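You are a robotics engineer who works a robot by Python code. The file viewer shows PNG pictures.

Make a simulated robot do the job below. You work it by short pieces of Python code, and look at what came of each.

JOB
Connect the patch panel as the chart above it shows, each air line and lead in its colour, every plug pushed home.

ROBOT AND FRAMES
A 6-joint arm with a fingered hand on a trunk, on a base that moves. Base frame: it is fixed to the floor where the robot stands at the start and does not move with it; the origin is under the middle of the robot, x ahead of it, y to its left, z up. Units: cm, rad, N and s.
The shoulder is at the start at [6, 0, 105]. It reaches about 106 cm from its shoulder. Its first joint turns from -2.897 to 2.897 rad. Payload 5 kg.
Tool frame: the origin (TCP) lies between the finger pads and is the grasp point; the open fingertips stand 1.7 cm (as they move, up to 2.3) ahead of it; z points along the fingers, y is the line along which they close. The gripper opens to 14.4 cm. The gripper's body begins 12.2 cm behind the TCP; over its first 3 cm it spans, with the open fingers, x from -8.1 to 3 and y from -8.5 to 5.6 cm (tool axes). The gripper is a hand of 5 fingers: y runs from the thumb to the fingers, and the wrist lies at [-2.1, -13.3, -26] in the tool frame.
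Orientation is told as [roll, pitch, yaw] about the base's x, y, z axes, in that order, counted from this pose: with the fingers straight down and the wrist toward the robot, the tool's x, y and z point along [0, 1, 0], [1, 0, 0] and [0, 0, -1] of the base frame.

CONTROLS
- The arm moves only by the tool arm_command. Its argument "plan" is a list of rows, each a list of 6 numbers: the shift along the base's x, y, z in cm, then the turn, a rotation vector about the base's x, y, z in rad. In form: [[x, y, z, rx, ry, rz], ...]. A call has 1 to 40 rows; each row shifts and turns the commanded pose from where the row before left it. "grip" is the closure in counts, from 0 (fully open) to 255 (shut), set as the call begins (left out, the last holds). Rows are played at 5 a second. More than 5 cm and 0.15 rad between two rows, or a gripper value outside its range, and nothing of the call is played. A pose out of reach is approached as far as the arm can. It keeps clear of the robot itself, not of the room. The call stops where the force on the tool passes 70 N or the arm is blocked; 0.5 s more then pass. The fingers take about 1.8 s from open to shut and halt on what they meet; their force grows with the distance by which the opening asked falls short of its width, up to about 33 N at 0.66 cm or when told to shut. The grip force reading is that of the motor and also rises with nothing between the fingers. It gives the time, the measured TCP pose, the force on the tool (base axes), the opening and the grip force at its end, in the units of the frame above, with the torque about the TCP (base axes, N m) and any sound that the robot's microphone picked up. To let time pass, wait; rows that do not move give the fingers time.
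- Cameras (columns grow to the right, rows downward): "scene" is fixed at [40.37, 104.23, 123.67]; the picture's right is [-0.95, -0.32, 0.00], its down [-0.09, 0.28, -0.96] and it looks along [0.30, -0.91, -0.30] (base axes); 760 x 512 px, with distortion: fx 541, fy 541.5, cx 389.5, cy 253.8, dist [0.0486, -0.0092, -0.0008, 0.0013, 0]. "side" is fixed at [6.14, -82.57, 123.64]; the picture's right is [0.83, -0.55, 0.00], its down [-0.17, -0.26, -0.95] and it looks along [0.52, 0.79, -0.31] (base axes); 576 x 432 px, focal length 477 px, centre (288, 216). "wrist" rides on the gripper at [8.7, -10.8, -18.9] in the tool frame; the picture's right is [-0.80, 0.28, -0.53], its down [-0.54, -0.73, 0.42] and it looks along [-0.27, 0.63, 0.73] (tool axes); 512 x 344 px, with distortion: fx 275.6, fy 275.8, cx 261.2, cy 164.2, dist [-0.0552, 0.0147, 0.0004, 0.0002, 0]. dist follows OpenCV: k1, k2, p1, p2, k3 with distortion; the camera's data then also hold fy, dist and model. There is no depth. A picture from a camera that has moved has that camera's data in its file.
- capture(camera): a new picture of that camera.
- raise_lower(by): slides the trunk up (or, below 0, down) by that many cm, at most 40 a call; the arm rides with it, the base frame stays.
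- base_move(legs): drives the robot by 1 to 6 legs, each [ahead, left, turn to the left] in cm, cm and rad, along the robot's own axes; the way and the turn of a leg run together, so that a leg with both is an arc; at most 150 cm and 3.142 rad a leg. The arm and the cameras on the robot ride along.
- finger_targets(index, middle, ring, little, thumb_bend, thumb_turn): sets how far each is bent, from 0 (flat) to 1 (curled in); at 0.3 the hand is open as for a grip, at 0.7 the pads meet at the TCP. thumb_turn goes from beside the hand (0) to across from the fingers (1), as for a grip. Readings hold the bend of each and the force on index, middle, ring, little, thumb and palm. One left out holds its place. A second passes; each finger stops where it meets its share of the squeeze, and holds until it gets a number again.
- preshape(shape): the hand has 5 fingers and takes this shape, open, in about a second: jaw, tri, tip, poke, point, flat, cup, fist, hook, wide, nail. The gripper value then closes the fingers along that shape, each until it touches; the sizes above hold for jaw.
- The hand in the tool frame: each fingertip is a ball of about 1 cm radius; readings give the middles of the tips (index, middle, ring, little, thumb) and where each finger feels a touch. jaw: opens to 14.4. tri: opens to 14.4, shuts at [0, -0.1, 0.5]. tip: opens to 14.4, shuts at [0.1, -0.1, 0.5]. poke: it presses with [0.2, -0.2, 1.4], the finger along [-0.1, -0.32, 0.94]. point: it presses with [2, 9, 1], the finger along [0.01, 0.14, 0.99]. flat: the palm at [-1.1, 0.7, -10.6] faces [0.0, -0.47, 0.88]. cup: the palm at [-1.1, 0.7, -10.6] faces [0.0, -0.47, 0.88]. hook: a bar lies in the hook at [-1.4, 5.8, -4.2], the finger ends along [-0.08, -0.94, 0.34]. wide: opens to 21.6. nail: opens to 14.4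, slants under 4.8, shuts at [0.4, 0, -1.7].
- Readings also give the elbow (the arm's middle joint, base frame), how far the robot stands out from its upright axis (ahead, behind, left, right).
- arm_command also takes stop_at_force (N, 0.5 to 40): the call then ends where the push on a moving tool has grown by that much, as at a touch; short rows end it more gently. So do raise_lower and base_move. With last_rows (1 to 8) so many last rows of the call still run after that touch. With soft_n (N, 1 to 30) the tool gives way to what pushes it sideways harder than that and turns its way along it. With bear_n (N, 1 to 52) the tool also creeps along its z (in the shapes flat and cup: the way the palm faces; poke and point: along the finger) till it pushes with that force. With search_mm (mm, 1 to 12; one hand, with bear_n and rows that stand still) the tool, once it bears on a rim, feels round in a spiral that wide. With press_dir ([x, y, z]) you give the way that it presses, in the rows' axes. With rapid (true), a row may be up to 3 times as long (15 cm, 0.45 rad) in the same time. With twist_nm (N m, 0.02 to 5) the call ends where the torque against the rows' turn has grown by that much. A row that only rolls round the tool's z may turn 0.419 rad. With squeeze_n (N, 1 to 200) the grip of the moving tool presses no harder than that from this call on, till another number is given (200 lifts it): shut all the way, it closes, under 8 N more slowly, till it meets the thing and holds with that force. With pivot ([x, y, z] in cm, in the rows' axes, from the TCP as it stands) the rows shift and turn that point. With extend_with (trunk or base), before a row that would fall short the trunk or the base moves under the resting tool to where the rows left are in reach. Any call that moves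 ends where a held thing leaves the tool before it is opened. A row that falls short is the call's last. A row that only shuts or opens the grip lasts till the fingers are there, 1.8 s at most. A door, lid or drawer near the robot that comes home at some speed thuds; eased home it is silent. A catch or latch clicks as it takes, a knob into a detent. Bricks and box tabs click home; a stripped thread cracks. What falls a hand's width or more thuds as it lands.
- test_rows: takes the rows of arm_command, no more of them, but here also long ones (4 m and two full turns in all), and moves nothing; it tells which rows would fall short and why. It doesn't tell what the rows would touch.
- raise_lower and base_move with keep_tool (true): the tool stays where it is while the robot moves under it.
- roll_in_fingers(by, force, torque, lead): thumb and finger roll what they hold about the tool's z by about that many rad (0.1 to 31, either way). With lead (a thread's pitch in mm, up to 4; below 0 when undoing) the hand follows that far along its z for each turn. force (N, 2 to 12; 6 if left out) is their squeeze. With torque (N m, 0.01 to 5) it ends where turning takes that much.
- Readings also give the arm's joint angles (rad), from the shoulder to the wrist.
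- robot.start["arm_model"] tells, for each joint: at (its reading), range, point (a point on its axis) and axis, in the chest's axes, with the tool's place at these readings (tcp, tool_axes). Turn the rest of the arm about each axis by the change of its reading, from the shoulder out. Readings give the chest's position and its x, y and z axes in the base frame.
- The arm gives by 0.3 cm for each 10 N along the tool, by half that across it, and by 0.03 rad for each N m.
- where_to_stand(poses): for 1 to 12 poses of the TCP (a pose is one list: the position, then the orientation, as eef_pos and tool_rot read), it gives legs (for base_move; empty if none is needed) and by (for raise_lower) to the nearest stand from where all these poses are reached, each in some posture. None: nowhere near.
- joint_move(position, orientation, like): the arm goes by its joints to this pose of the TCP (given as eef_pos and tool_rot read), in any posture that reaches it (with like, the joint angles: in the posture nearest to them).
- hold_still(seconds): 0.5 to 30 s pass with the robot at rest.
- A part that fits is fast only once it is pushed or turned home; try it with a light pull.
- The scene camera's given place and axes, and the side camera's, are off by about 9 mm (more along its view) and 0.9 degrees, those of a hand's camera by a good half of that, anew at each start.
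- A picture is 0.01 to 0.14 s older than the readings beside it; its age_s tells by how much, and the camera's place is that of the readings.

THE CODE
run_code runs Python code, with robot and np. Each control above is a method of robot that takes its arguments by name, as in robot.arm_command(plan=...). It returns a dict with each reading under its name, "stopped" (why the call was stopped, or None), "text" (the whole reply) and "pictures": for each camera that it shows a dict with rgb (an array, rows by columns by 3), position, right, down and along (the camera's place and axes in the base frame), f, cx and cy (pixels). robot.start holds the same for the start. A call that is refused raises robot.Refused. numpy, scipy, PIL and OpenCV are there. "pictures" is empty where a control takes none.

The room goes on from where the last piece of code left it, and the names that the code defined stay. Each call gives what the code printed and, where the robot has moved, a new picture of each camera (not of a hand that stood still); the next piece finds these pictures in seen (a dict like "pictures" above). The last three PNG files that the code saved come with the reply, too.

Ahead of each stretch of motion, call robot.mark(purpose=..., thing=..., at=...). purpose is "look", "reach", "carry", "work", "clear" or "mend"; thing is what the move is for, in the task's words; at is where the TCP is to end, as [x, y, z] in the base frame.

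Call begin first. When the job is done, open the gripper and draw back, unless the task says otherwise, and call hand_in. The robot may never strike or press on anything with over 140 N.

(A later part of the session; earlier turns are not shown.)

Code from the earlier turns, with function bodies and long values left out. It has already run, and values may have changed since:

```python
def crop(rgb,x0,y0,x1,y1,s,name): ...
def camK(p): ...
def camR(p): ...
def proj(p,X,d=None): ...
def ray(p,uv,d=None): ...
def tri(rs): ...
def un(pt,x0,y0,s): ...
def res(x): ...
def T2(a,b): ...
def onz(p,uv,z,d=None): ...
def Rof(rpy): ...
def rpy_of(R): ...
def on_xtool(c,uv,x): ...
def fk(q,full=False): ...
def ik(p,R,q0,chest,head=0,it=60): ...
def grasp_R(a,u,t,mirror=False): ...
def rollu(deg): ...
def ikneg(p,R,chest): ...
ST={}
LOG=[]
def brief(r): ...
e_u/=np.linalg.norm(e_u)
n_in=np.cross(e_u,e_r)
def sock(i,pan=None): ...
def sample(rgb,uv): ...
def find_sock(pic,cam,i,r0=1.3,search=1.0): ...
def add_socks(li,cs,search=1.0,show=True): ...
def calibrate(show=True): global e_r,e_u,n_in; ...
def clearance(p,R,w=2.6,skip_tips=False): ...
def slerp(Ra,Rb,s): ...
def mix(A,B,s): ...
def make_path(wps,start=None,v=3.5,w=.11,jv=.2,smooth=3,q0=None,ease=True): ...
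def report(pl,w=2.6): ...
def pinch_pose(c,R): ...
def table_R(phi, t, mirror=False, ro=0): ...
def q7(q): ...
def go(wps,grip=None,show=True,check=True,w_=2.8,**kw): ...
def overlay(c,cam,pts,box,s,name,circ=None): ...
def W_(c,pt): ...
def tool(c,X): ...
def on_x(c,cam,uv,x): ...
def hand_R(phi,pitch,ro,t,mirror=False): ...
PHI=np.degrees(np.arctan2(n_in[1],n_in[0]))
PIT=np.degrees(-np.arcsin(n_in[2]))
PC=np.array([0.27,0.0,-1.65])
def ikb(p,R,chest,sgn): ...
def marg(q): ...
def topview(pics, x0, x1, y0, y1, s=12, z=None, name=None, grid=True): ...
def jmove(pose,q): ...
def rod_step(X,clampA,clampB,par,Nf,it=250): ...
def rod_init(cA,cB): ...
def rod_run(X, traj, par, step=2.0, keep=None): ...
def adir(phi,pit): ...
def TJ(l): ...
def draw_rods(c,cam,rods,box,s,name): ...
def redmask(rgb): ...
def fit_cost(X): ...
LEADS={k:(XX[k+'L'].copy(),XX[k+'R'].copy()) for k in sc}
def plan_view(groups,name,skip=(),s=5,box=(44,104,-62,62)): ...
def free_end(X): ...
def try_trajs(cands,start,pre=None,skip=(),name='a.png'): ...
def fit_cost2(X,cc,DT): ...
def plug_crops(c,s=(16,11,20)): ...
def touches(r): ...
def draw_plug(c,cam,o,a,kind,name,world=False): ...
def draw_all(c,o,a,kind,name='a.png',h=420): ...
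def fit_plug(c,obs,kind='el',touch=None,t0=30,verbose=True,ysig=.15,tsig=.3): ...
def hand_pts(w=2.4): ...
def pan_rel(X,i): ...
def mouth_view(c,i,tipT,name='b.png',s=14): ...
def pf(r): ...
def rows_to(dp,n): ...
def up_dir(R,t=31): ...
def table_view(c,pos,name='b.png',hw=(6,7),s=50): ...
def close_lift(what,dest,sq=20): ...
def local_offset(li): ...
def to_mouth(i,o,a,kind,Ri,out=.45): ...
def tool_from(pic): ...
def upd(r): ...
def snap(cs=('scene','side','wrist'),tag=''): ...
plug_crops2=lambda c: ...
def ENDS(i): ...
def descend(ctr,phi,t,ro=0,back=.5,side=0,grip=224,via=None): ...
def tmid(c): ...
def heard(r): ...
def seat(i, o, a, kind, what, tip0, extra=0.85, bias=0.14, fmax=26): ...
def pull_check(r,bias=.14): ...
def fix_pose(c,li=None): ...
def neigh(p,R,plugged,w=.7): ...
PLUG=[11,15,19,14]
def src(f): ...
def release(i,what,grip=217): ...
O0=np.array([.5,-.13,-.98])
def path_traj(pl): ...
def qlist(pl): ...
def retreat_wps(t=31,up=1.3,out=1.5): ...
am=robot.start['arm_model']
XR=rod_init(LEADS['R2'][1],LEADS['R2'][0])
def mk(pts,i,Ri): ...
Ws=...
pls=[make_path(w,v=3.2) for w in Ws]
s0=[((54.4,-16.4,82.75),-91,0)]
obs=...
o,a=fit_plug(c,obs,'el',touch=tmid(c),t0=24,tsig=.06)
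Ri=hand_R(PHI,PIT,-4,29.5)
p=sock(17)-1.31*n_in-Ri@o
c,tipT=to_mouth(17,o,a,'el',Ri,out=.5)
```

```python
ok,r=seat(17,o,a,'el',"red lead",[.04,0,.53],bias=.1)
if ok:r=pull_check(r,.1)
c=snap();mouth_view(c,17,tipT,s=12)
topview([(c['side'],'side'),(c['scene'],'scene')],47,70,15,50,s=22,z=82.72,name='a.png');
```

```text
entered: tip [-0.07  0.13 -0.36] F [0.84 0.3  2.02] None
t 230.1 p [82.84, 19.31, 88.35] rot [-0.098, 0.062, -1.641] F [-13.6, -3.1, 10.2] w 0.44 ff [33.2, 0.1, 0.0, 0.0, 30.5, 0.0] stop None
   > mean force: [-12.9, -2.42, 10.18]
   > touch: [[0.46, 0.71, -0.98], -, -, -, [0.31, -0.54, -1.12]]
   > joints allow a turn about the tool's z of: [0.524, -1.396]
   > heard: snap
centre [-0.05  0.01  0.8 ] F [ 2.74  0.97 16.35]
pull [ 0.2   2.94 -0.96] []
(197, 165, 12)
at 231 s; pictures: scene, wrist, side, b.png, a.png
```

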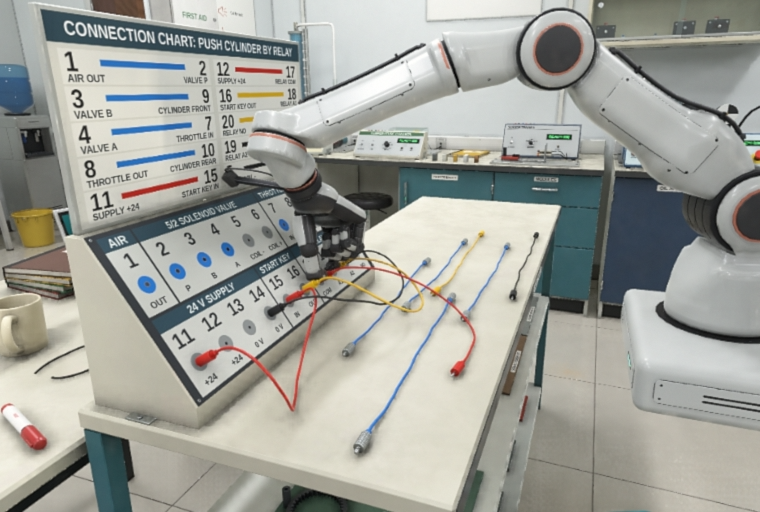

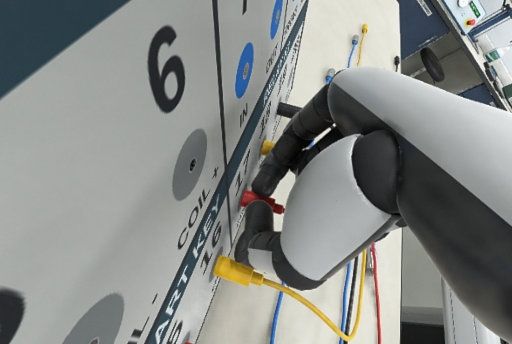

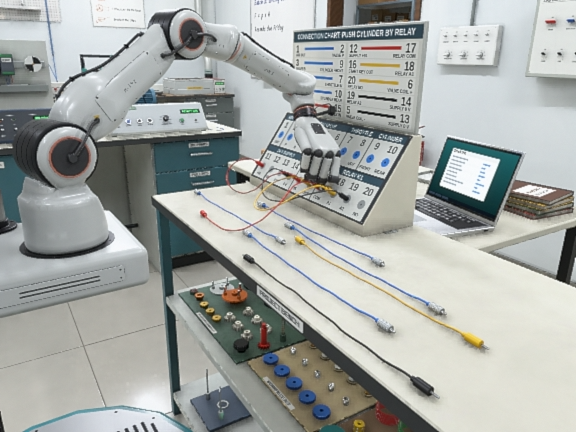

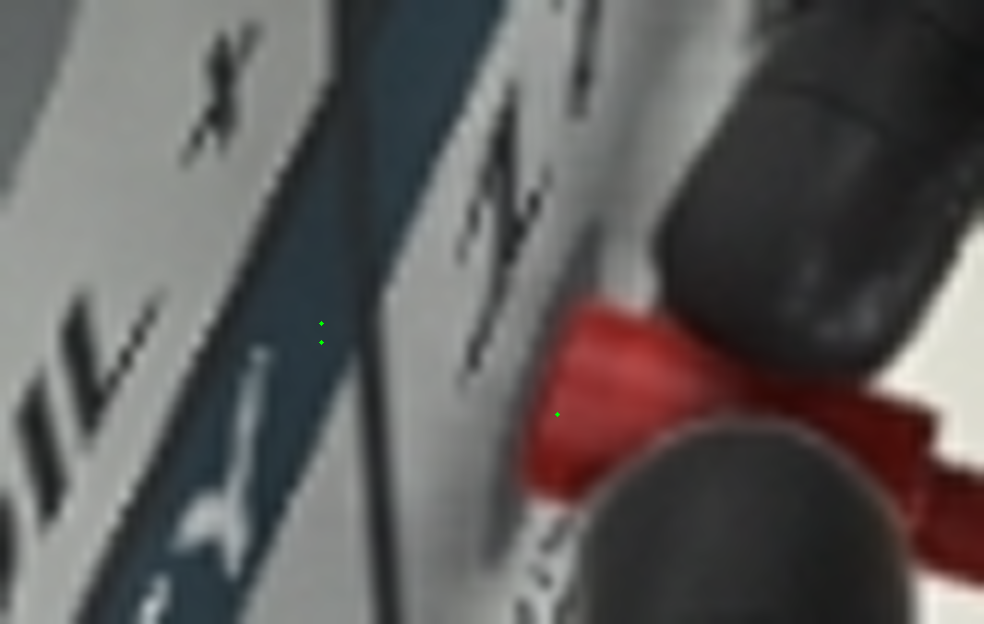

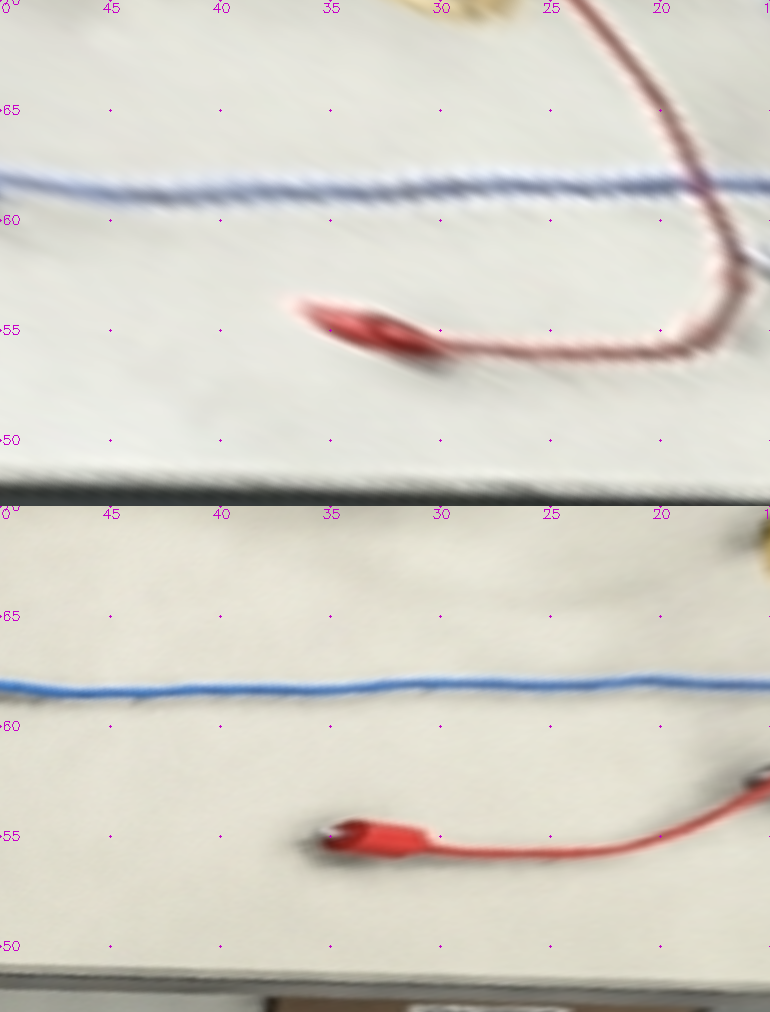

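```python
PLUG.append(17)
def tq(pc,R,ch,q0):
    p,R=pinch_pose(pc,R);q,e=ik(p,R,np.array(q0),np.array(ch,float),0,100);return q,round(e,3)
qL=[.8,.41,2.12,.88,.94,-1.75];qS=[-.3,.8,1.1,-1.1,1.9,1.4];qR=[.17,.65,1.75,-1.03,1.73,2.83]
for y in (14.2,24,32,40):
    ch=[12.4,y,106]
    print(y,'R2L',tq([55,32.5,83.1],table_R(82,27),ch,qL),'12',tq(sock(12)-1.8*n_in,hand_R(PHI,PIT,-11,30),ch,qS))
    print('   K2L',tq([50.8,-.5,83.1],table_R(90,27),ch,qL),'13',tq(sock(13)-1.8*n_in,hand_R(PHI,PIT,-4,30),ch,qS))
for y in (24,32,40):
  for z in (94,100,106):
    print(y,z,[ (phi,)+tuple(tq([55,14,83.1],table_R(phi,26),[12.4,y,z],qR)) for phi in (-100,-120,-140)])
```

```text
14.2 R2L (array([-0.32, -0.05,  2.57,  2.86,  0.45, -2.47]), np.float64(0.588)) 12 (array([-0.57,  1.22,  0.41, -1.14,  2.31,  1.38]), np.float64(0.091))
   K2L (array([ 0.97,  0.26,  2.44,  0.94,  0.99, -2.1 ]), np.float64(0.0)) 13 (array([-0.54,  1.34,  0.21, -1.53,  2.59,  0.98]), np.float64(0.006))
24 R2L (array([ 0.13, -0.11,  2.57,  2.09,  0.54, -2.1 ]), np.float64(0.661)) 12 (array([-0.45,  1.07,  0.68, -1.11,  2.15,  1.38]), np.float64(0.0))
   K2L (array([ 1.1 ,  0.41,  2.19,  0.74,  1.11, -2.05]), np.float64(0.0)) 13 (array([-0.42,  0.97,  0.88, -1.15,  2.03,  1.4 ]), np.float64(0.0))
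32 R2L (array([ 0.46,  0.03,  2.57,  1.69,  0.69, -2.09]), np.float64(0.409)) 12 (array([-0.35,  0.92,  0.95, -1.02,  1.94,  1.45]), np.float64(0.0))
   K2L (array([ 1.18,  0.55,  1.95,  0.6 ,  1.22, -2.02]), np.float64(0.0)) 13 (array([-0.32,  0.86,  1.08, -1.1 ,  1.85,  1.44]), np.float64(0.0))
40 R2L (array([ 0.72,  0.16,  2.57,  1.39,  0.8 , -2.08]), np.float64(0.069)) 12 (array([-0.24,  0.83,  1.11, -0.98,  1.8 ,  1.45]), np.float64(0.0))
   K2L (array([ 1.23,  0.7 ,  1.68,  0.48,  1.35, -1.98]), np.float64(0.0)) 13 (array([-0.2 ,  0.79,  1.2 , -1.07,  1.72,  1.44]), np.float64(0.0))
24 94 [(-100, array([-0.01,  0.38,  1.83, -0.93,  2.05,  2.86]), np.float64(0.0)), (-120, array([ 0.1 ,  0.45,  1.73, -0.82,  2.15,  2.99]), np.float64(0.0)), (-140, array([ 0.21,  0.49,  1.67, -0.67,  2.18,  3.  ]), np.float64(0.173))]
24 100 [(-100, array([-0.01,  0.48,  1.86, -0.84,  1.87,  2.98]), np.float64(0.0)), (-120, array([ 0.1 ,  0.54,  1.76, -0.72,  1.97,  3.  ]), np.float64(0.098)), (-140, array([ 0.21,  0.57,  1.7 , -0.57,  2.  ,  3.  ]), np.float64(0.265))]
24 106 [(-100, array([-0.01,  0.59,  1.86, -0.77,  1.72,  3.  ]), np.float64(0.077)), (-120, array([ 0.1 ,  0.65,  1.76, -0.64,  1.81,  3.  ]), np.float64(0.185)), (-140, array([ 0.21,  0.68,  1.71, -0.49,  1.85,  3.  ]), np.float64(0.335))]
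32 94 [(-100, array([ 0.15,  0.4 ,  1.81, -1.01,  2.  ,  2.76]), np.float64(0.0)), (-120, array([ 0.24,  0.49,  1.67, -0.92,  2.15,  2.87]), np.float64(0.0)), (-140, array([ 0.35,  0.54,  1.58, -0.8 ,  2.24,  3.  ]), np.float64(0.019))]
32 100 [(-100, array([ 0.15,  0.49,  1.84, -0.92,  1.84,  2.89]), np.float64(0.0)), (-120, array([ 0.24,  0.57,  1.7 , -0.82,  1.98,  2.98]), np.float64(0.0)), (-140, array([ 0.35,  0.63,  1.61, -0.69,  2.06,  3.  ]), np.float64(0.128))]
32 106 [(-100, array([ 0.15,  0.6 ,  1.84, -0.86,  1.69,  2.99]), np.float64(0.0)), (-120, array([ 0.24,  0.68,  1.71, -0.75,  1.83,  3.  ]), np.float64(0.077)), (-140, array([ 0.35,  0.73,  1.62, -0.61,  1.91,  3.  ]), np.float64(0.209))]
40 94 [(-100, array([ 0.29,  0.44,  1.75, -1.08,  1.97,  2.66]), np.float64(0.0)), (-120, array([ 0.38,  0.55,  1.58, -1.02,  2.17,  2.74]), np.float64(0.0)), (-140, array([ 0.47,  0.63,  1.45, -0.94,  2.31,  2.86]), np.float64(0.0))]
40 100 [(-100, array([ 0.29,  0.53,  1.78, -1.  ,  1.81,  2.79]), np.float64(0.0)), (-120, array([ 0.38,  0.63,  1.61, -0.92,  2.  ,  2.86]), np.float64(0.0)), (-140, array([ 0.47,  0.71,  1.48, -0.83,  2.14,  2.98]), np.float64(0.0))]
40 106 [(-100, array([ 0.29,  0.64,  1.78, -0.95,  1.68,  2.9 ]), np.float64(0.0)), (-120, array([ 0.38,  0.73,  1.61, -0.85,  1.86,  2.96]), np.float64(0.0)), (-140, array([ 0.47,  0.8 ,  1.48, -0.74,  1.99,  3.  ]), np.float64(0.072))]
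at 231 s; pictures: none, as the robot has not moved
```

```python
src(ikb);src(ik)
rng=np.random.default_rng(0)
def all_ik(pc,R,ch,n=14):
    p,R=pinch_pose(pc,R);out=[]
    for k in range(n):
        q0=np.array([np.arctan2(-(p[1]-ch[1]),p[0]-ch[0]-6),.4,1.8,rng.uniform(-2.5,2.5),rng.uniform(-2,2),rng.uniform(-2.8,2.8)])
        q,e=ik(p,R,q0,np.array(ch,float),0,80)
        if e<2e-3 and not any(np.abs(q-x).max()<.05 for x in out):out.append(q)
    return out
for ch in ([12.4,14.2,106],[12.4,24,106],[6,24,106],[6,32,106],[8,45,106],[12.4,45,106],[12.4,24,116],[12.4,32,116]):
    print(ch)
    for ro in (0,-6):print('  ',ro,all_ik([55,32.5,83.1],table_R(82,27,ro=ro),ch))
    print('   12:',tq(sock(12)-1.8*n_in,hand_R(PHI,PIT,-11,30),ch,qS))
```

```text
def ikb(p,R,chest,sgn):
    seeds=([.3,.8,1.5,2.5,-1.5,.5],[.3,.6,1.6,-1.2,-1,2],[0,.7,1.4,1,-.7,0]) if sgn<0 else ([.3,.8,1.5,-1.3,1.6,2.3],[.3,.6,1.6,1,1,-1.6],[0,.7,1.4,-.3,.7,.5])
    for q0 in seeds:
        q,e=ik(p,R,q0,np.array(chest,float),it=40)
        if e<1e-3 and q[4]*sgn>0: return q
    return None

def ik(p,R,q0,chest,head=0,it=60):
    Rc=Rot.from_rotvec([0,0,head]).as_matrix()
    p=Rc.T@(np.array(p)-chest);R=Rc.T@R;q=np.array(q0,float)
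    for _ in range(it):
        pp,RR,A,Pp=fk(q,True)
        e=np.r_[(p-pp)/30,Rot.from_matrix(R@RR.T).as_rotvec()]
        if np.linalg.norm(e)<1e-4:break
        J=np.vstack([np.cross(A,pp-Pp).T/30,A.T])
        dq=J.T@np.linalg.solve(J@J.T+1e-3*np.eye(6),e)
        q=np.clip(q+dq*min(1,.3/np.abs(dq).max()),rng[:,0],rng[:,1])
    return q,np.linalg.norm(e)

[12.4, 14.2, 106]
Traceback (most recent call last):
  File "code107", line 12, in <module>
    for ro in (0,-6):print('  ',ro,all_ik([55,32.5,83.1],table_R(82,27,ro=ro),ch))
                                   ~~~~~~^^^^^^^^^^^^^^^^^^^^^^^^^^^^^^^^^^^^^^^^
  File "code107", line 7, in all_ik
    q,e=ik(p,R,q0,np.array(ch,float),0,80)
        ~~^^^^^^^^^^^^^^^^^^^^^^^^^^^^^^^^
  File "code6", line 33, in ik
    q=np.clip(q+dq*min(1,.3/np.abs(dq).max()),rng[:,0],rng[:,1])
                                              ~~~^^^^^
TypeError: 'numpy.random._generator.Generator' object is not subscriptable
at 231 s; pictures: none, as the robot has not moved
```

```python
rng=np.delete(np.array(am['range']),2,0);RG=np.random.default_rng(0)
def all_ik(pc,R,ch,n=14):
    p,R=pinch_pose(pc,R);out=[]
    for k in range(n):
        q0=np.array([np.arctan2(-(p[1]-ch[1]),p[0]-ch[0]-6),.4,1.8,RG.uniform(-2.5,2.5),RG.uniform(-2,2),RG.uniform(-2.8,2.8)])
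        q,e=ik(p,R,q0,np.array(ch,float),0,80)
        if e<2e-3 and not any(np.abs(q-x).max()<.05 for x in out):out.append(q)
    return out
print(ik(ST['p'],ST['R'],ST['q'],ST['chest'],ST['head']),ST['q'])
for ch in ([12.4,14.2,106],[12.4,24,106],[6,24,106],[6,32,106],[8,45,106],[12.4,45,106],[12.4,24,116],[12.4,32,116]):
    print(ch)
    for ro in (0,-6):print('  ',ro,all_ik([55,32.5,83.1],table_R(82,27,ro=ro),ch))
    print('   12:',tq(sock(12)-1.8*n_in,hand_R(PHI,PIT,-11,30),ch,qS))
```

```text
(array([-0.24,  0.81,  1.15, -1.08,  1.78,  1.42]), np.float64(4.280747836394494e-05)) [-0.25  0.81  1.16 -1.08  1.78  1.43]
[12.4, 14.2, 106]
   0 []
   -6 []
   12: (array([-0.57,  1.22,  0.41, -1.14,  2.31,  1.38]), np.float64(0.091))
[12.4, 24, 106]
   0 []
   -6 []
   12: (array([-0.45,  1.07,  0.68, -1.11,  2.15,  1.38]), np.float64(0.0))
[6, 24, 106]
   0 []
   -6 [array([ 0.1 ,  0.15,  2.55, -1.03, -0.45,  1.56]), array([ 0.1 ,  0.15,  2.55,  1.88,  0.45, -1.81])]
   12: (array([-0.42,  1.26,  0.33, -1.15,  2.27,  1.26]), np.float64(0.119))
[6, 32, 106]
   0 [array([ 0.37,  0.19,  2.56,  1.78,  0.64, -2.06]), array([ 0.37,  0.19,  2.56, -1.04, -0.64,  1.41])]
   -6 [array([ 0.35,  0.19,  2.49,  1.53,  0.56, -1.73]), array([ 0.35,  0.19,  2.49, -1.32, -0.56,  1.69])]
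   12: (array([-0.32,  1.38,  0.12, -1.37,  2.46,  0.95]), np.float64(0.02))
[8, 45, 106]
   0 [array([ 0.74,  0.28,  2.4 ,  1.28,  0.81, -1.98]), array([ 0.74,  0.28,  2.4 , -1.44, -0.81,  1.59])]
   -6 [array([ 0.71,  0.28,  2.35,  1.11,  0.76, -1.72]), array([ 0.71,  0.28,  2.35, -1.64, -0.76,  1.82])]
   12: (array([-0.16,  0.96,  0.88, -1.04,  1.87,  1.3 ]), np.float64(0.0))
[12.4, 45, 106]
   0 [array([ 0.83,  0.23,  2.49, -1.47, -0.85,  1.54]), array([ 0.83,  0.23,  2.49,  1.23,  0.85, -2.05])]
   -6 [array([ 0.79,  0.22,  2.45, -1.65, -0.8 ,  1.75]), array([ 0.79,  0.22,  2.45,  1.08,  0.8 , -1.8 ])]
   12: (array([-0.17,  0.8 ,  1.16, -0.97,  1.73,  1.43]), np.float64(0.0))
[12.4, 24, 116]
   0 []
   -6 []
   12: (array([-0.45,  1.17,  0.75, -0.98,  1.92,  1.56]), np.float64(0.0))
[12.4, 32, 116]
   0 []
   -6 []
   12: (array([-0.35,  1.03,  1.  , -0.92,  1.73,  1.61]), np.float64(0.0))
at 231 s; pictures: none, as the robot has not moved
```

```python
for ro in (30,35,40,45,50,55,60,65,70,80,90):
    Rr=hand_R(PHI,PIT,ro,30);p=sock(5)-1.31*n_in-Rr@O0
    print(ro,clearance(p,Rr,.7,True)[0],neigh(p,Rr,[2,3,4,6,7,13,14,15]),'open',neigh(p,Rr,[2,3,4,6,7],1.9))
for i in (10,7,6,5,3,1):
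  for y in (5,14,30,45):
    print(i,y,[(ro,ikb(sock(i)-1.31*n_in-hand_R(PHI,PIT,ro,30)@O0,hand_R(PHI,PIT,ro,30),[12.4,y,106],1)) for ro in (40,68)])
```

```text
30 [15.7   0.69 -0.49] [(4, (-1.2, 15))] open [(4, (-0.96, 15))]
35 [15.37  0.69  0.56] [(4, (-0.96, 15))] open [(4, (-0.76, 15))]
40 [15.05  0.69  1.66] [(3, (1.48, 18)), (4, (-0.68, 15))] open [(3, (1.19, 18)), (4, (-0.35, 15))]
45 [14.74  0.69  2.79] [(3, (1.16, 18)), (4, (-0.27, 16))] open [(3, (0.9, 18)), (4, (0.11, 15))]
50 [14.45  0.69  2.77] [(3, (0.63, 19)), (4, (0.08, 16))] open [(3, (0.44, 19)), (4, (0.47, 16))]
55 [14.18  0.69  2.73] [(3, (0.28, 19)), (4, (0.43, 18))] open [(3, (0.14, 19)), (4, (0.66, 18))]
60 [13.92  0.69  2.73] [(3, (-0.23, 20)), (4, (0.6, 18))] open [(3, (-0.3, 20)), (4, (0.86, 18))]
65 [13.69  0.69  2.76] [(3, (-0.43, 20)), (4, (0.89, 18))] open [(3, (-0.46, 20)), (4, (1.16, 18))]
70 [13.47  0.69  2.82] [(3, (-0.27, 21)), (4, (1.25, 18))] open [(3, (-0.27, 21))]
80 [10.18  0.69  3.04] [(3, (0.51, 21))] open [(3, (0.51, 21))]
90 [7.09 0.69 3.37] [(3, (0.48, 51))] open [(3, (0.48, 51))]
10 5 [(40, array([-0.31,  0.81,  1.19, -1.78,  1.8 ,  1.25])), (68, array([-0.36,  0.78,  1.51, -2.23,  1.78,  1.39]))]
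10 14 [(40, array([-0.18,  0.75,  1.31, -1.76,  1.63,  1.33])), (68, array([-0.21,  0.73,  1.61, -2.28,  1.65,  1.51]))]
10 30 [(40, array([ 0.07,  0.72,  1.35, -1.77,  1.35,  1.4 ])), (68, array([ 0.06,  0.7 ,  1.66, -2.41,  1.42,  1.69]))]
10 45 [(40, array([ 0.29,  0.8 ,  1.21, -1.74,  1.12,  1.37])), (68, array([ 0.31,  0.76,  1.55, -2.53,  1.2 ,  1.82]))]
7 5 [(40, array([-0.53,  1.12,  0.65, -1.94,  2.2 ,  0.89])), (68, array([-0.59,  1.  ,  1.1 , -2.22,  2.03,  1.08]))]
7 14 [(40, array([-0.42,  0.92,  1.  , -1.82,  1.96,  1.12])), (68, array([-0.47,  0.87,  1.35, -2.21,  1.89,  1.26]))]
7 30 [(40, array([-0.19,  0.76,  1.28, -1.76,  1.64,  1.31])), (68, array([-0.23,  0.74,  1.59, -2.27,  1.66,  1.5 ]))]
7 45 [(40, array([ 0.04,  0.73,  1.34, -1.76,  1.38,  1.38])), (68, array([ 0.03,  0.71,  1.65, -2.39,  1.44,  1.67]))]
6 5 [(40, None), (68, array([-0.65,  1.13,  0.87, -2.25,  2.12,  0.92]))]
6 14 [(40, array([-0.48,  1.03,  0.81, -1.88,  2.1 ,  0.99])), (68, array([-0.54,  0.95,  1.2 , -2.21,  1.98,  1.15]))]
6 30 [(40, array([-0.27,  0.81,  1.21, -1.77,  1.75,  1.26])), (68, array([-0.31,  0.78,  1.52, -2.24,  1.74,  1.42]))]
6 45 [(40, array([-0.05,  0.73,  1.33, -1.76,  1.48,  1.36])), (68, array([-0.07,  0.71,  1.64, -2.34,  1.52,  1.61]))]
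5 5 [(40, None), (68, array([-0.71,  1.35,  0.46, -2.33,  2.22,  0.67]))]
5 14 [(40, array([-0.55,  1.23,  0.45, -2.01,  2.3 ,  0.74])), (68, array([-0.61,  1.05,  1.01, -2.23,  2.07,  1.02]))]
5 30 [(40, array([-0.35,  0.87,  1.1 , -1.79,  1.86,  1.19])), (68, array([-0.4 ,  0.83,  1.43, -2.21,  1.82,  1.34]))]
5 45 [(40, array([-0.13,  0.75,  1.3 , -1.76,  1.57,  1.33])), (68, array([-0.16,  0.73,  1.61, -2.3 ,  1.6 ,  1.54]))]
3 5 [(40, None), (68, None)]
3 14 [(40, None), (68, None)]
3 30 [(40, array([-0.49,  1.07,  0.74, -1.9 ,  2.13,  0.95])), (68, array([-0.55,  0.97,  1.16, -2.21,  1.99,  1.13]))]
3 45 [(40, array([-0.3 ,  0.84,  1.16, -1.78,  1.78,  1.23])), (68, array([-0.34,  0.8 ,  1.48, -2.23,  1.76,  1.39]))]
1 5 [(40, None), (68, None)]
1 14 [(40, None), (68, None)]
1 30 [(40, None), (68, array([-0.67,  1.25,  0.65, -2.29,  2.17,  0.79]))]
1 45 [(40, array([-0.44,  1.  ,  0.87, -1.85,  2.03,  1.04])), (68, array([-0.5 ,  0.92,  1.25, -2.2 ,  1.92,  1.2 ]))]
at 231 s; pictures: none, as the robot has not moved
```

```python
XY=rod_init(*LEADS['Y1'])
s0=[((65.4,3,82.75),89,0),((65.4,3,85),89,0)]
E6=ENDS(6)
cands=[s0+[((64,8,95),82,12),((64,20,105),65,25),((72,26,108),30,33)]+E6,
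 s0+[((63,7,95),82,12),((61,20,106),65,25),((68,27,110),35,33)]+E6,
 s0+[((62,7,95),82,12),((59,22,107),65,25),((66,30,112),35,33)]+E6,
 s0+[((63,5,98),82,12),((62,16,112),60,25),((72,23,113),25,33)]+E6]
try_trajs(cands,XY,skip=('Y2','R2','Y1'))
```

```text
[  65.26   -5.86   82.7  -116.9 ] [  65.79   -7.09   82.71 -114.01] [  65.36   -5.8    82.69 -114.39] 
[  63.41   -4.48   82.7  -120.49] [  63.92   -5.86   82.71 -117.22] [  63.42   -4.54   82.69 -118.44] 
[  61.79   -0.68   82.7  -118.43] [  61.86   -1.83   82.7  -121.27] [  61.42   -0.86   82.68 -121.84] 
[  64.     -4.91   82.7  -119.08] [  64.28   -6.11   82.71 -116.5 ] [  63.79   -4.68   82.69 -117.06]
at 231 s; pictures: a.png
```

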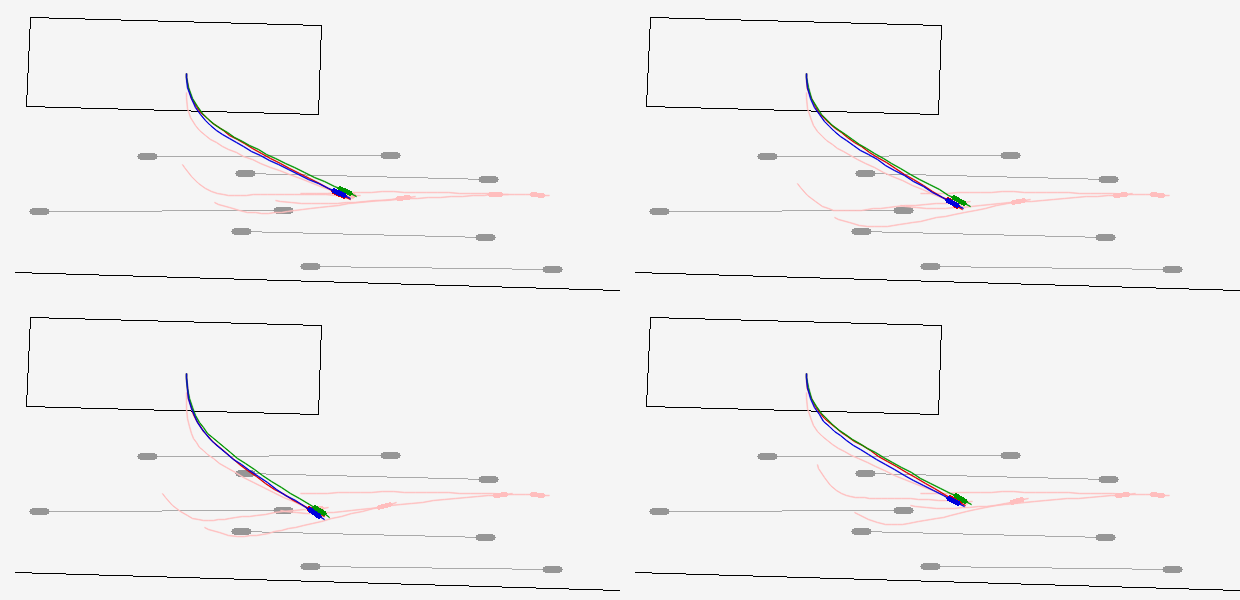

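```python
for z in (106,100):
  for pos,phi in (([64,-4],-119),([64,-4],-110),([64,-28],-86)):
    print(z,pos,phi,[tq([*pos,83.1],table_R(phi,t,ro=ro),[12.4,14.2,z],qR) for t,ro in ((26,0),(24,3))])
cands=[s0+[((63,6,94),82,12),((61,14,102),60,25),((70,8,100),25,33)]+ENDS(20),
 s0+[((62,4,96),82,12),((62,9,106),55,25),((72,5,102),20,33)]+ENDS(20)]
try_trajs(cands,XY,skip=('Y2','R2','Y1'))
```

```text
106 [64, -4] -119 [(array([ 0.21,  0.88,  1.33, -0.86,  2.07,  2.94]), np.float64(0.0)), (array([ 0.22,  0.91,  1.29, -0.88,  2.15,  2.85]), np.float64(0.0))]
106 [64, -4] -110 [(array([ 0.17,  0.84,  1.4 , -0.9 ,  2.  ,  2.89]), np.float64(0.0)), (array([ 0.18,  0.87,  1.36, -0.92,  2.07,  2.8 ]), np.float64(0.0))]
106 [64, -28] -86 [(array([ 0.46,  0.87,  1.35, -1.17,  1.69,  2.53]), np.float64(0.0)), (array([ 0.46,  0.92,  1.28, -1.2 ,  1.78,  2.44]), np.float64(0.0))]
100 [64, -4] -119 [(array([ 0.21,  0.79,  1.33, -0.95,  2.22,  2.84]), np.float64(0.0)), (array([ 0.22,  0.82,  1.29, -0.98,  2.3 ,  2.74]), np.float64(0.0))]
100 [64, -4] -110 [(array([ 0.17,  0.75,  1.4 , -0.98,  2.14,  2.79]), np.float64(0.0)), (array([ 0.18,  0.78,  1.36, -1.01,  2.22,  2.69]), np.float64(0.0))]
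100 [64, -28] -86 [(array([ 0.46,  0.78,  1.34, -1.21,  1.79,  2.43]), np.float64(0.0)), (array([ 0.46,  0.83,  1.28, -1.25,  1.88,  2.33]), np.float64(0.0))]
[ 64.12 -25.88  82.7  -71.79] [ 64.17 -26.72  82.7  -71.46] [ 64.22 -26.02  82.69 -68.6 ] 
[ 64.04 -28.11  82.7  -79.05] [ 63.99 -29.03  82.7  -77.27] [ 63.94 -28.27  82.69 -75.2 ]
at 231 s; pictures: a.png
```

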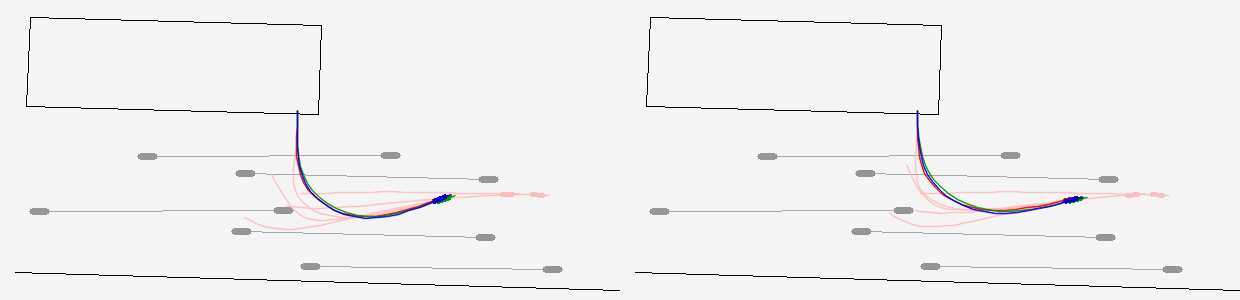

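```python
tgt=np.array([65.85,2.4,82.72]);Rg=table_R(88,27,ro=0)
robot.mark(purpose="clear",thing="red lead",at=[float(x) for x in ST['p']-3*n_in+e_u])
r=upd(robot.arm_command(plan=[[0]*6],grip=229));print(r['width'],r['finger forces'],r['force'],r.get('touch'))
u=up_dir(ST['R'],30)
r=upd(robot.arm_command(plan=[[*(-.5*n_in),0,0,0],[*(-.9*n_in+.1*u),0,0,0],[*(-1.2*n_in+.5*u),0,0,0]],stop_at_force=6));print(r['width'],r['finger forces'],r['force'],r['stopped'])
if not r['stopped']:
    robot.mark(purpose="reach",thing="yellow lead",at=[float(x) for x in pinch_pose(tgt+[-.5,0,.4],Rg)[0]])
    pc=W_(ST,PC)
    wps=[pinch_pose(pc+3*u-3*n_in,ST['R']),pinch_pose([73,13,100],hand_R(28,35,-20,30)),pinch_pose([68,5,97],hand_R(70,25,-20,30)),pinch_pose(tgt+[0,0,6],Rg),pinch_pose(tgt+[0,0,1.6],Rg)]
    r=go(wps,grip=221,w_=2)
    c=snap();table_view(c,tgt)
```

```text
1.41 [3.1, 0.0, 0.0, 0.1, 4.4, 0.1] [3.3, -1.5, 3.2] [[0.07, 5.22, -2.11], None, None, None, [-0.7, -5.42, -1.66]]
1.42 [0.0, 0.0, 0.0, 0.1, 0.0, 0.1] [-0.3, 0.7, -1.1] None
rows 23 ikerr 0.0000 clear(table,panel,chart) [1.32 3.11 2.72] 
 qmin [-0.26  0.07  1.24 -1.09  0.62 -1.81] qmax [0.63 0.74 2.21 1.15 1.82 1.44] end [ 0.63  0.37  2.21  1.15  0.83 -1.81]
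test: every row is in reach
fingertips at the last pose, as now bent (base frame): [[67.7, 2.5, 84.3], [65.2, -1.4, 88.3], [64.7, -3.9, 88.4], [64.3, -5.8, 88.5], [64.0, 2.4, 84.5]]
t 239.9 p [65.9, 2.94, 82.68] rot [0.474, 0.001, -0.034] F [0.6, -0.2, 0.7] w 1.89 ff [0.0, 0.1, 0.0, 0.0, 0.0, 0.0] stop None
   > joints allow a turn about the tool's z of: [0.524, -1.396]
   miss [ 0.04 -0.11  0.08] [ 0.25  0.04 -0.04] q [ 0.63  0.37  2.2   1.15  0.83 -1.81]
at 240 s; pictures: scene, wrist, side, b.png
```

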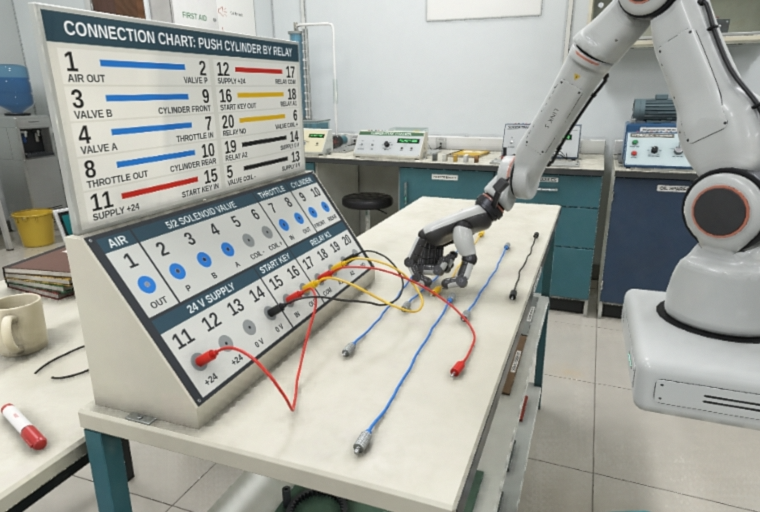

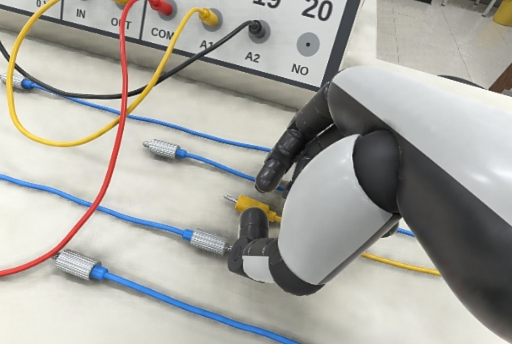

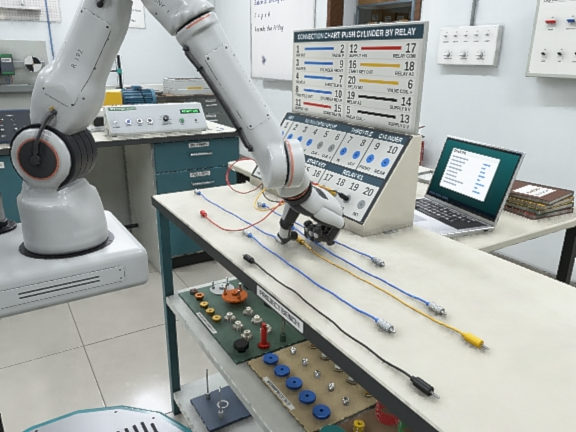

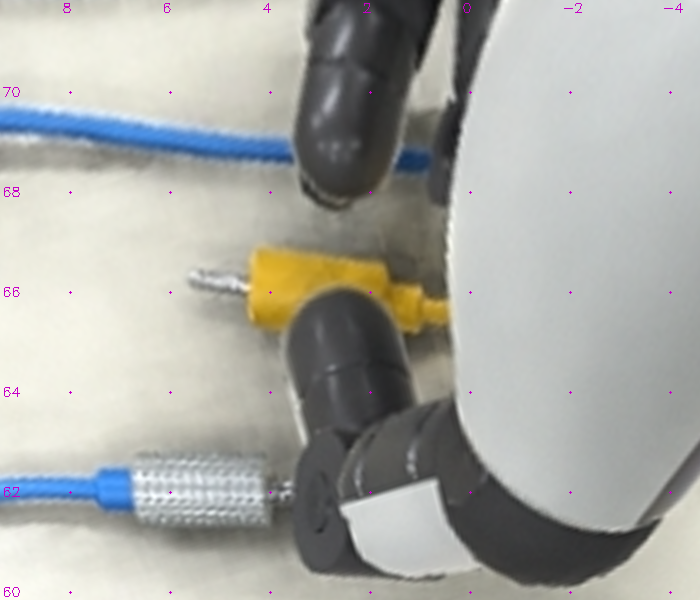

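```python
wps=[pinch_pose([65.8,2.45,83.8],table_R(84,27,ro=-2.5)),pinch_pose([65.35,2.45,83.45],table_R(84.5,27,ro=-3))]
r=go(wps,v=.4,w=.035,w_=2,smooth=1,show=False,check=False);print(W_(ST,PC),r['force'],r['finger forces'],r.get('touch'))
c=snap();table_view(c,[65.5,3])
```

```text
[65.35  2.38 83.33] [0.7, -0.4, 0.3] [0.1, 0.1, 0.0, 0.0, 0.1, 0.0] None
at 242 s; pictures: scene, wrist, side, b.png
```

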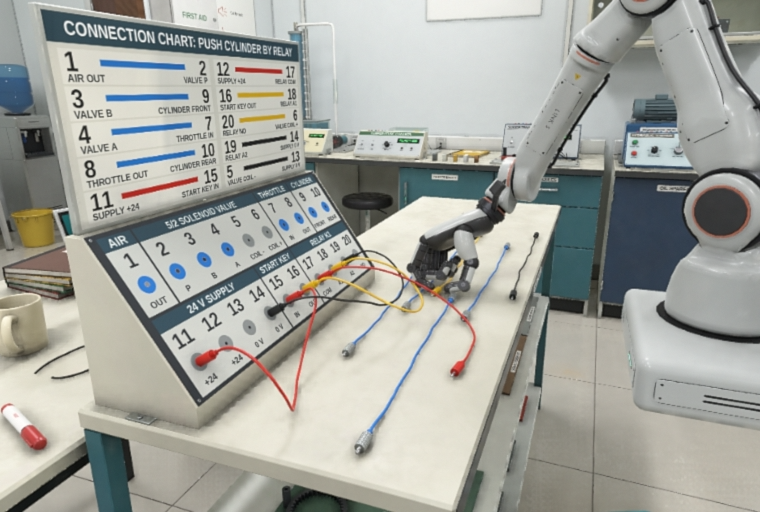

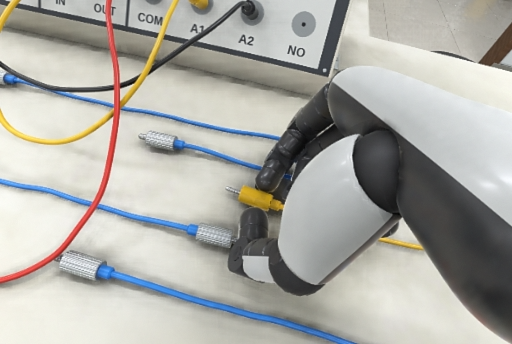

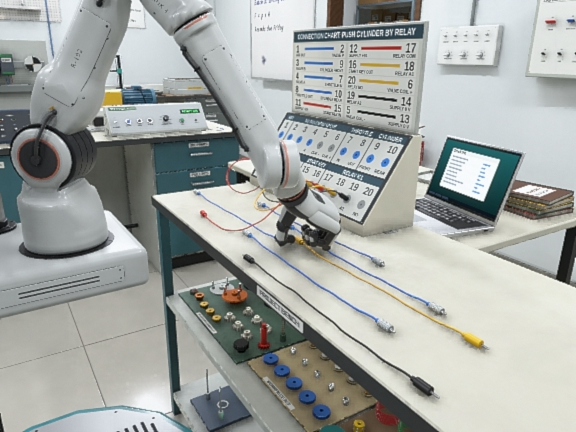

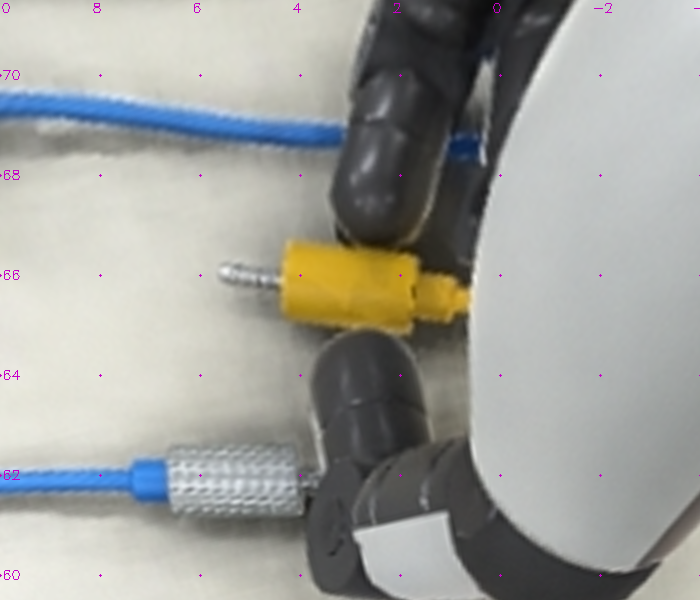

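```python
r=upd(robot.arm_command(plan=[[0,0,-.08,0,0,0],[0,0,0,0,0,0]],grip=227));print(r['width'],r['finger forces'],r['force'])
r=upd(robot.arm_command(plan=[[0]*6]*3,bear_n=3,press_dir=[0,0,-1]));print('bear',W_(ST,PC),r['force'],r['finger forces'],r.get('touch'))
z=W_(ST,PC)[2]
if z<83.35:
    ok=close_lift("yellow lead",sock(6));print(ok)
c=snap(('wrist',));X=W_(c,PC+[.6,0,.6]);_=overlay(c,'wrist',[],(204,164,300,232),11,'b.png')
Ri=hand_R(PHI,PIT,40,30)
W1=mk([((63.5,6,93),(80,12,-14)),((62,18,105),(62,25,-15)),((68,26,110),(30,33,8)),((79,25.5,108),(5,35,35))],6,Ri)
pl=make_path(W1,v=3.2);report(pl,1);qlist(pl)
try_trajs([s0[:1]+path_traj(pl)+ENDS(6)[1:]],XY,skip=('Y2','R2','Y1'))
```

```text
1.59 [0.0, 0.0, 0.0, 0.0, 0.1, 0.0] [-0.6, 0.0, 0.5]
bear [65.39  2.41 83.12] [1.0, -0.5, 1.4] [1.3, 0.1, 0.0, 0.0, 0.3, 0.0] [[-0.38, 2.33, -0.72], None, None, None, [0.38, -3.4, -1.06]]
shut 0.9 [6.1, 0.1, 0.0, 0.0, 6.0, 0.0] [[0.3, 0.7, -1.32], None, None, None, [0.27, -0.65, -1.46]] [65.4   2.5  82.94]
lift 0.71 [6.5, 0.0, 0.0, 0.0, 6.7, 0.0] [[0.31, 0.74, -1.42], None, None, None, [0.23, -0.62, -1.48]] None
True
rows 25 ikerr 0.0000 clear(table,panel,chart) [2.04 4.05 4.66] 
 qmin [-0.57 -0.23  1.   -1.86  0.64 -1.66] qmax [0.61 0.9  2.27 1.12 2.09 1.23] end [-0.5   0.9   1.   -1.86  2.09  1.06]
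[65.48  2.51 85.12] [ 0.61  0.32  2.23  1.12  0.76 -1.66]
[65.2   2.99 86.21] [ 0.55  0.21  2.25  0.96  0.69 -1.38]
[64.79  3.72 87.86] [ 0.5   0.13  2.26  0.79  0.65 -1.13]
[64.42  4.45 89.39] [ 0.45  0.06  2.26  0.61  0.64 -0.87]
[64.08  5.25 90.86] [ 0.39 -0.01  2.27  0.42  0.64 -0.62]
[63.78  6.18 92.32] [ 0.31 -0.08  2.27  0.23  0.65 -0.36]
[63.51  7.25 93.75] [ 0.23 -0.14  2.26  0.03  0.69 -0.08]
[63.28  8.43 95.18] [ 0.15 -0.18  2.25 -0.13  0.75  0.13]
[63.06  9.72 96.63] [ 0.05 -0.21  2.23 -0.31  0.83  0.34]
[62.85 11.14 98.14] [-0.09 -0.23  2.17 -0.54  0.96  0.61]
[62.65 12.76 99.76] [-0.2  -0.21  2.13 -0.69  1.07  0.78]
[ 62.59  14.49 101.43] [-0.29 -0.18  2.07 -0.83  1.18  0.92]
[ 62.72  16.38 103.16] [-0.35 -0.15  2.03 -0.92  1.26  1.01]
[ 63.17  18.45 104.94] [-0.41 -0.11  1.99 -1.01  1.34  1.08]
[ 64.02  20.51 106.53] [-0.45 -0.06  1.94 -1.09  1.41  1.13]
[ 65.16  22.23 107.67] [-0.49 -0.01  1.89 -1.16  1.49  1.18]
[ 66.56  23.67 108.52] [-0.53  0.07  1.82 -1.26  1.59  1.21]
[ 68.27  24.79 109.09] [-0.56  0.18  1.72 -1.39  1.71  1.23]
[ 70.32  25.52 109.32] [-0.57  0.27  1.64 -1.48  1.79  1.23]
[ 72.75  25.79 109.16] [-0.57  0.36  1.56 -1.56  1.86  1.22]
[ 75.57  25.66 108.56] [-0.57  0.45  1.48 -1.64  1.92  1.2 ]
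[ 78.48  25.48 107.53] [-0.56  0.53  1.41 -1.7   1.97  1.18]
[ 81.21  25.27 106.07] [-0.55  0.61  1.33 -1.75  2.    1.16]
[ 83.74  25.05 104.29] [-0.54  0.69  1.24 -1.79  2.03  1.14]
[ 86.17  24.81 102.38] [-0.52  0.77  1.15 -1.82  2.05  1.11]
[ 87.14  24.72 101.62] [-0.5   0.9   1.   -1.86  2.09  1.06]
[  63.91   -5.04   82.7  -120.04] [  64.38   -6.24   82.71 -116.41] [  63.84   -4.86   82.69 -117.72]
at 246 s; pictures: scene, wrist, side, b.png, a.png
```

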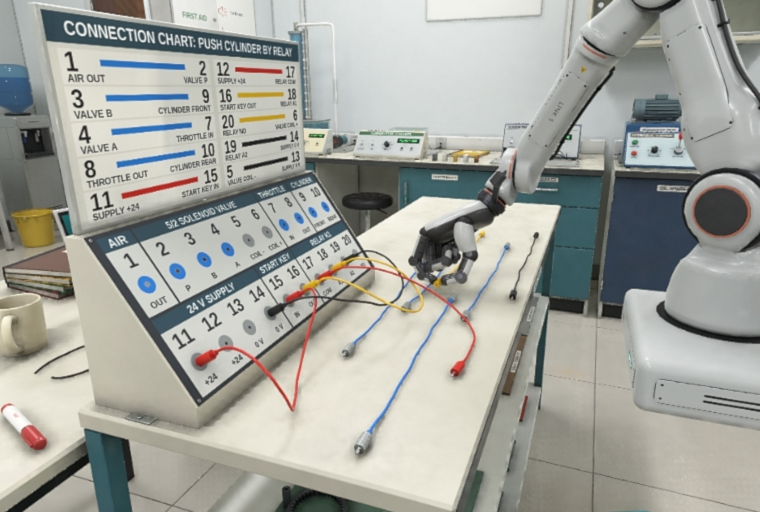

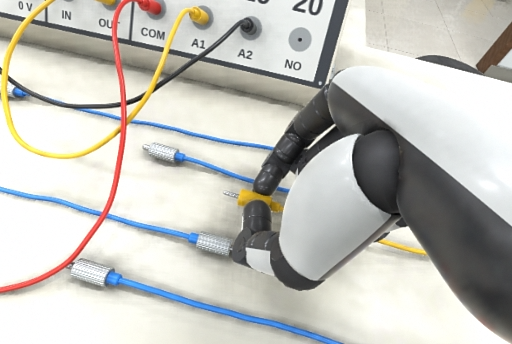

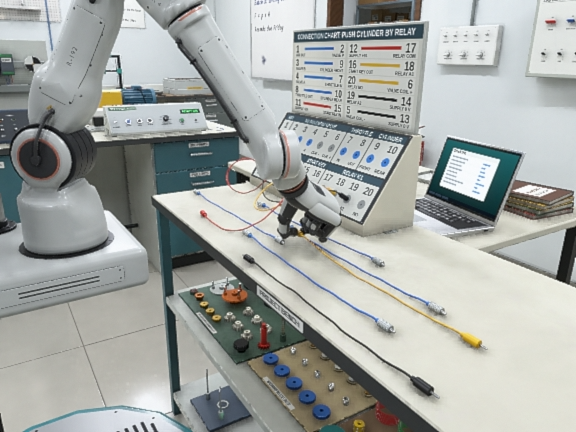

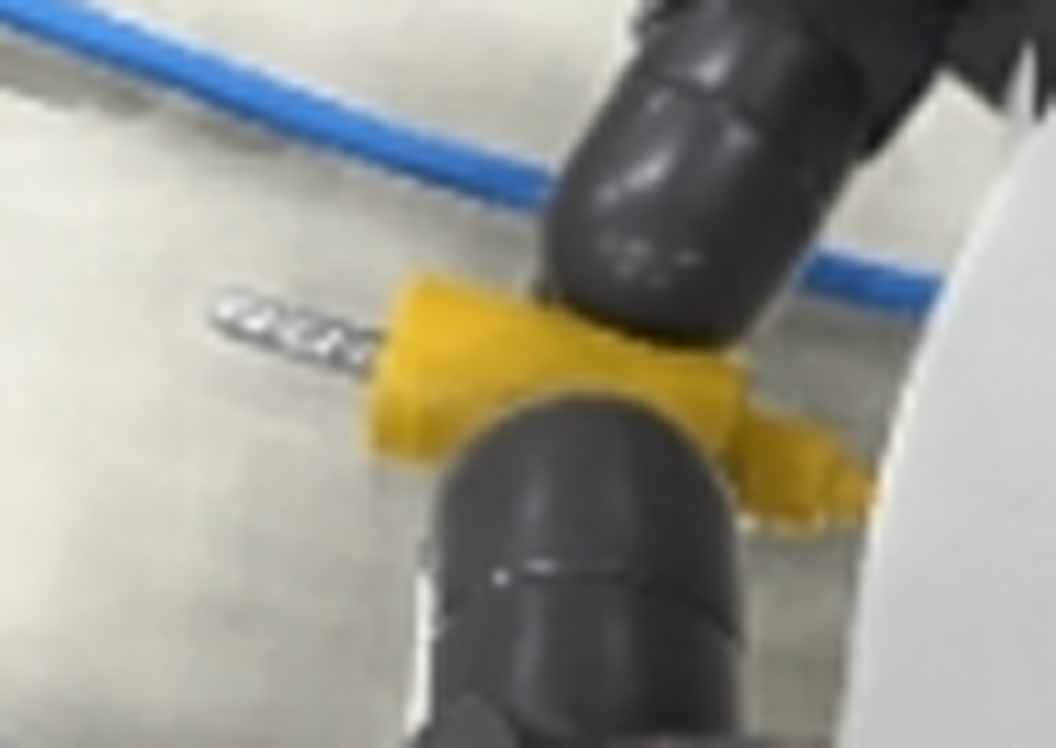

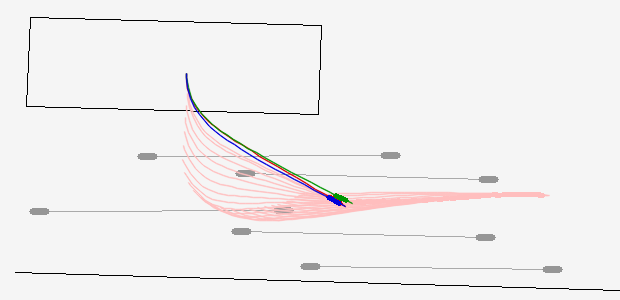

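```python
r=go(W1,v=3.2,w_=1)
c=snap();add_socks(len(LOG)-1,['wrist']);fix_pose(c);plug_crops(c)
```

```text
rows 25 ikerr 0.0000 clear(table,panel,chart) [2.04 4.05 4.66] 
 qmin [-0.57 -0.23  1.   -1.86  0.64 -1.66] qmax [0.61 0.9  2.27 1.12 2.09 1.23] end [-0.5   0.9   1.   -1.86  2.09  1.06]
test: every row is in reach
fingertips at the last pose, as now bent (base frame): [[87.7, 23.7, 102.2], [85.5, 28.3, 107.3], [83.2, 28.3, 108.3], [81.4, 28.3, 109.1], [86.5, 25.9, 100.9]]
t 252.4 p [86.67, 23.81, 100.16] rot [-0.223, -0.549, -1.143] F [0.9, 0.2, -0.8] w 0.61 ff [7.0, 0.0, 0.0, 0.0, 7.4, 0.0] stop None
   > touch: [[0.21, 0.58, -1.38], -, -, -, [0.21, -0.54, -1.46]]
   > joints allow a turn about the tool's z of: [0.349, -2.793]
   miss [ 0.    0.12 -0.04] [0.14 0.29 0.02] q [-0.5   0.89  1.01 -1.85  2.08  1.07]
64 wrist 4:(-0.16,0.22,r1.25) 5:(-0.26,0.23,r1.26) 6:(-0.32,0.24,r1.26) 7:(-0.45,0.24,r1.25)
pose fix [ 0.01 -0.13  0.11] [ 0.01  0.   -0.02] cost 1.6 n 4
{'scene': (257, 198, 16), 'wrist': (204, 164, 11), 'side': (300, 125, 20)}
at 252 s; pictures: scene, wrist, side, a.png, b.png, c.png
```

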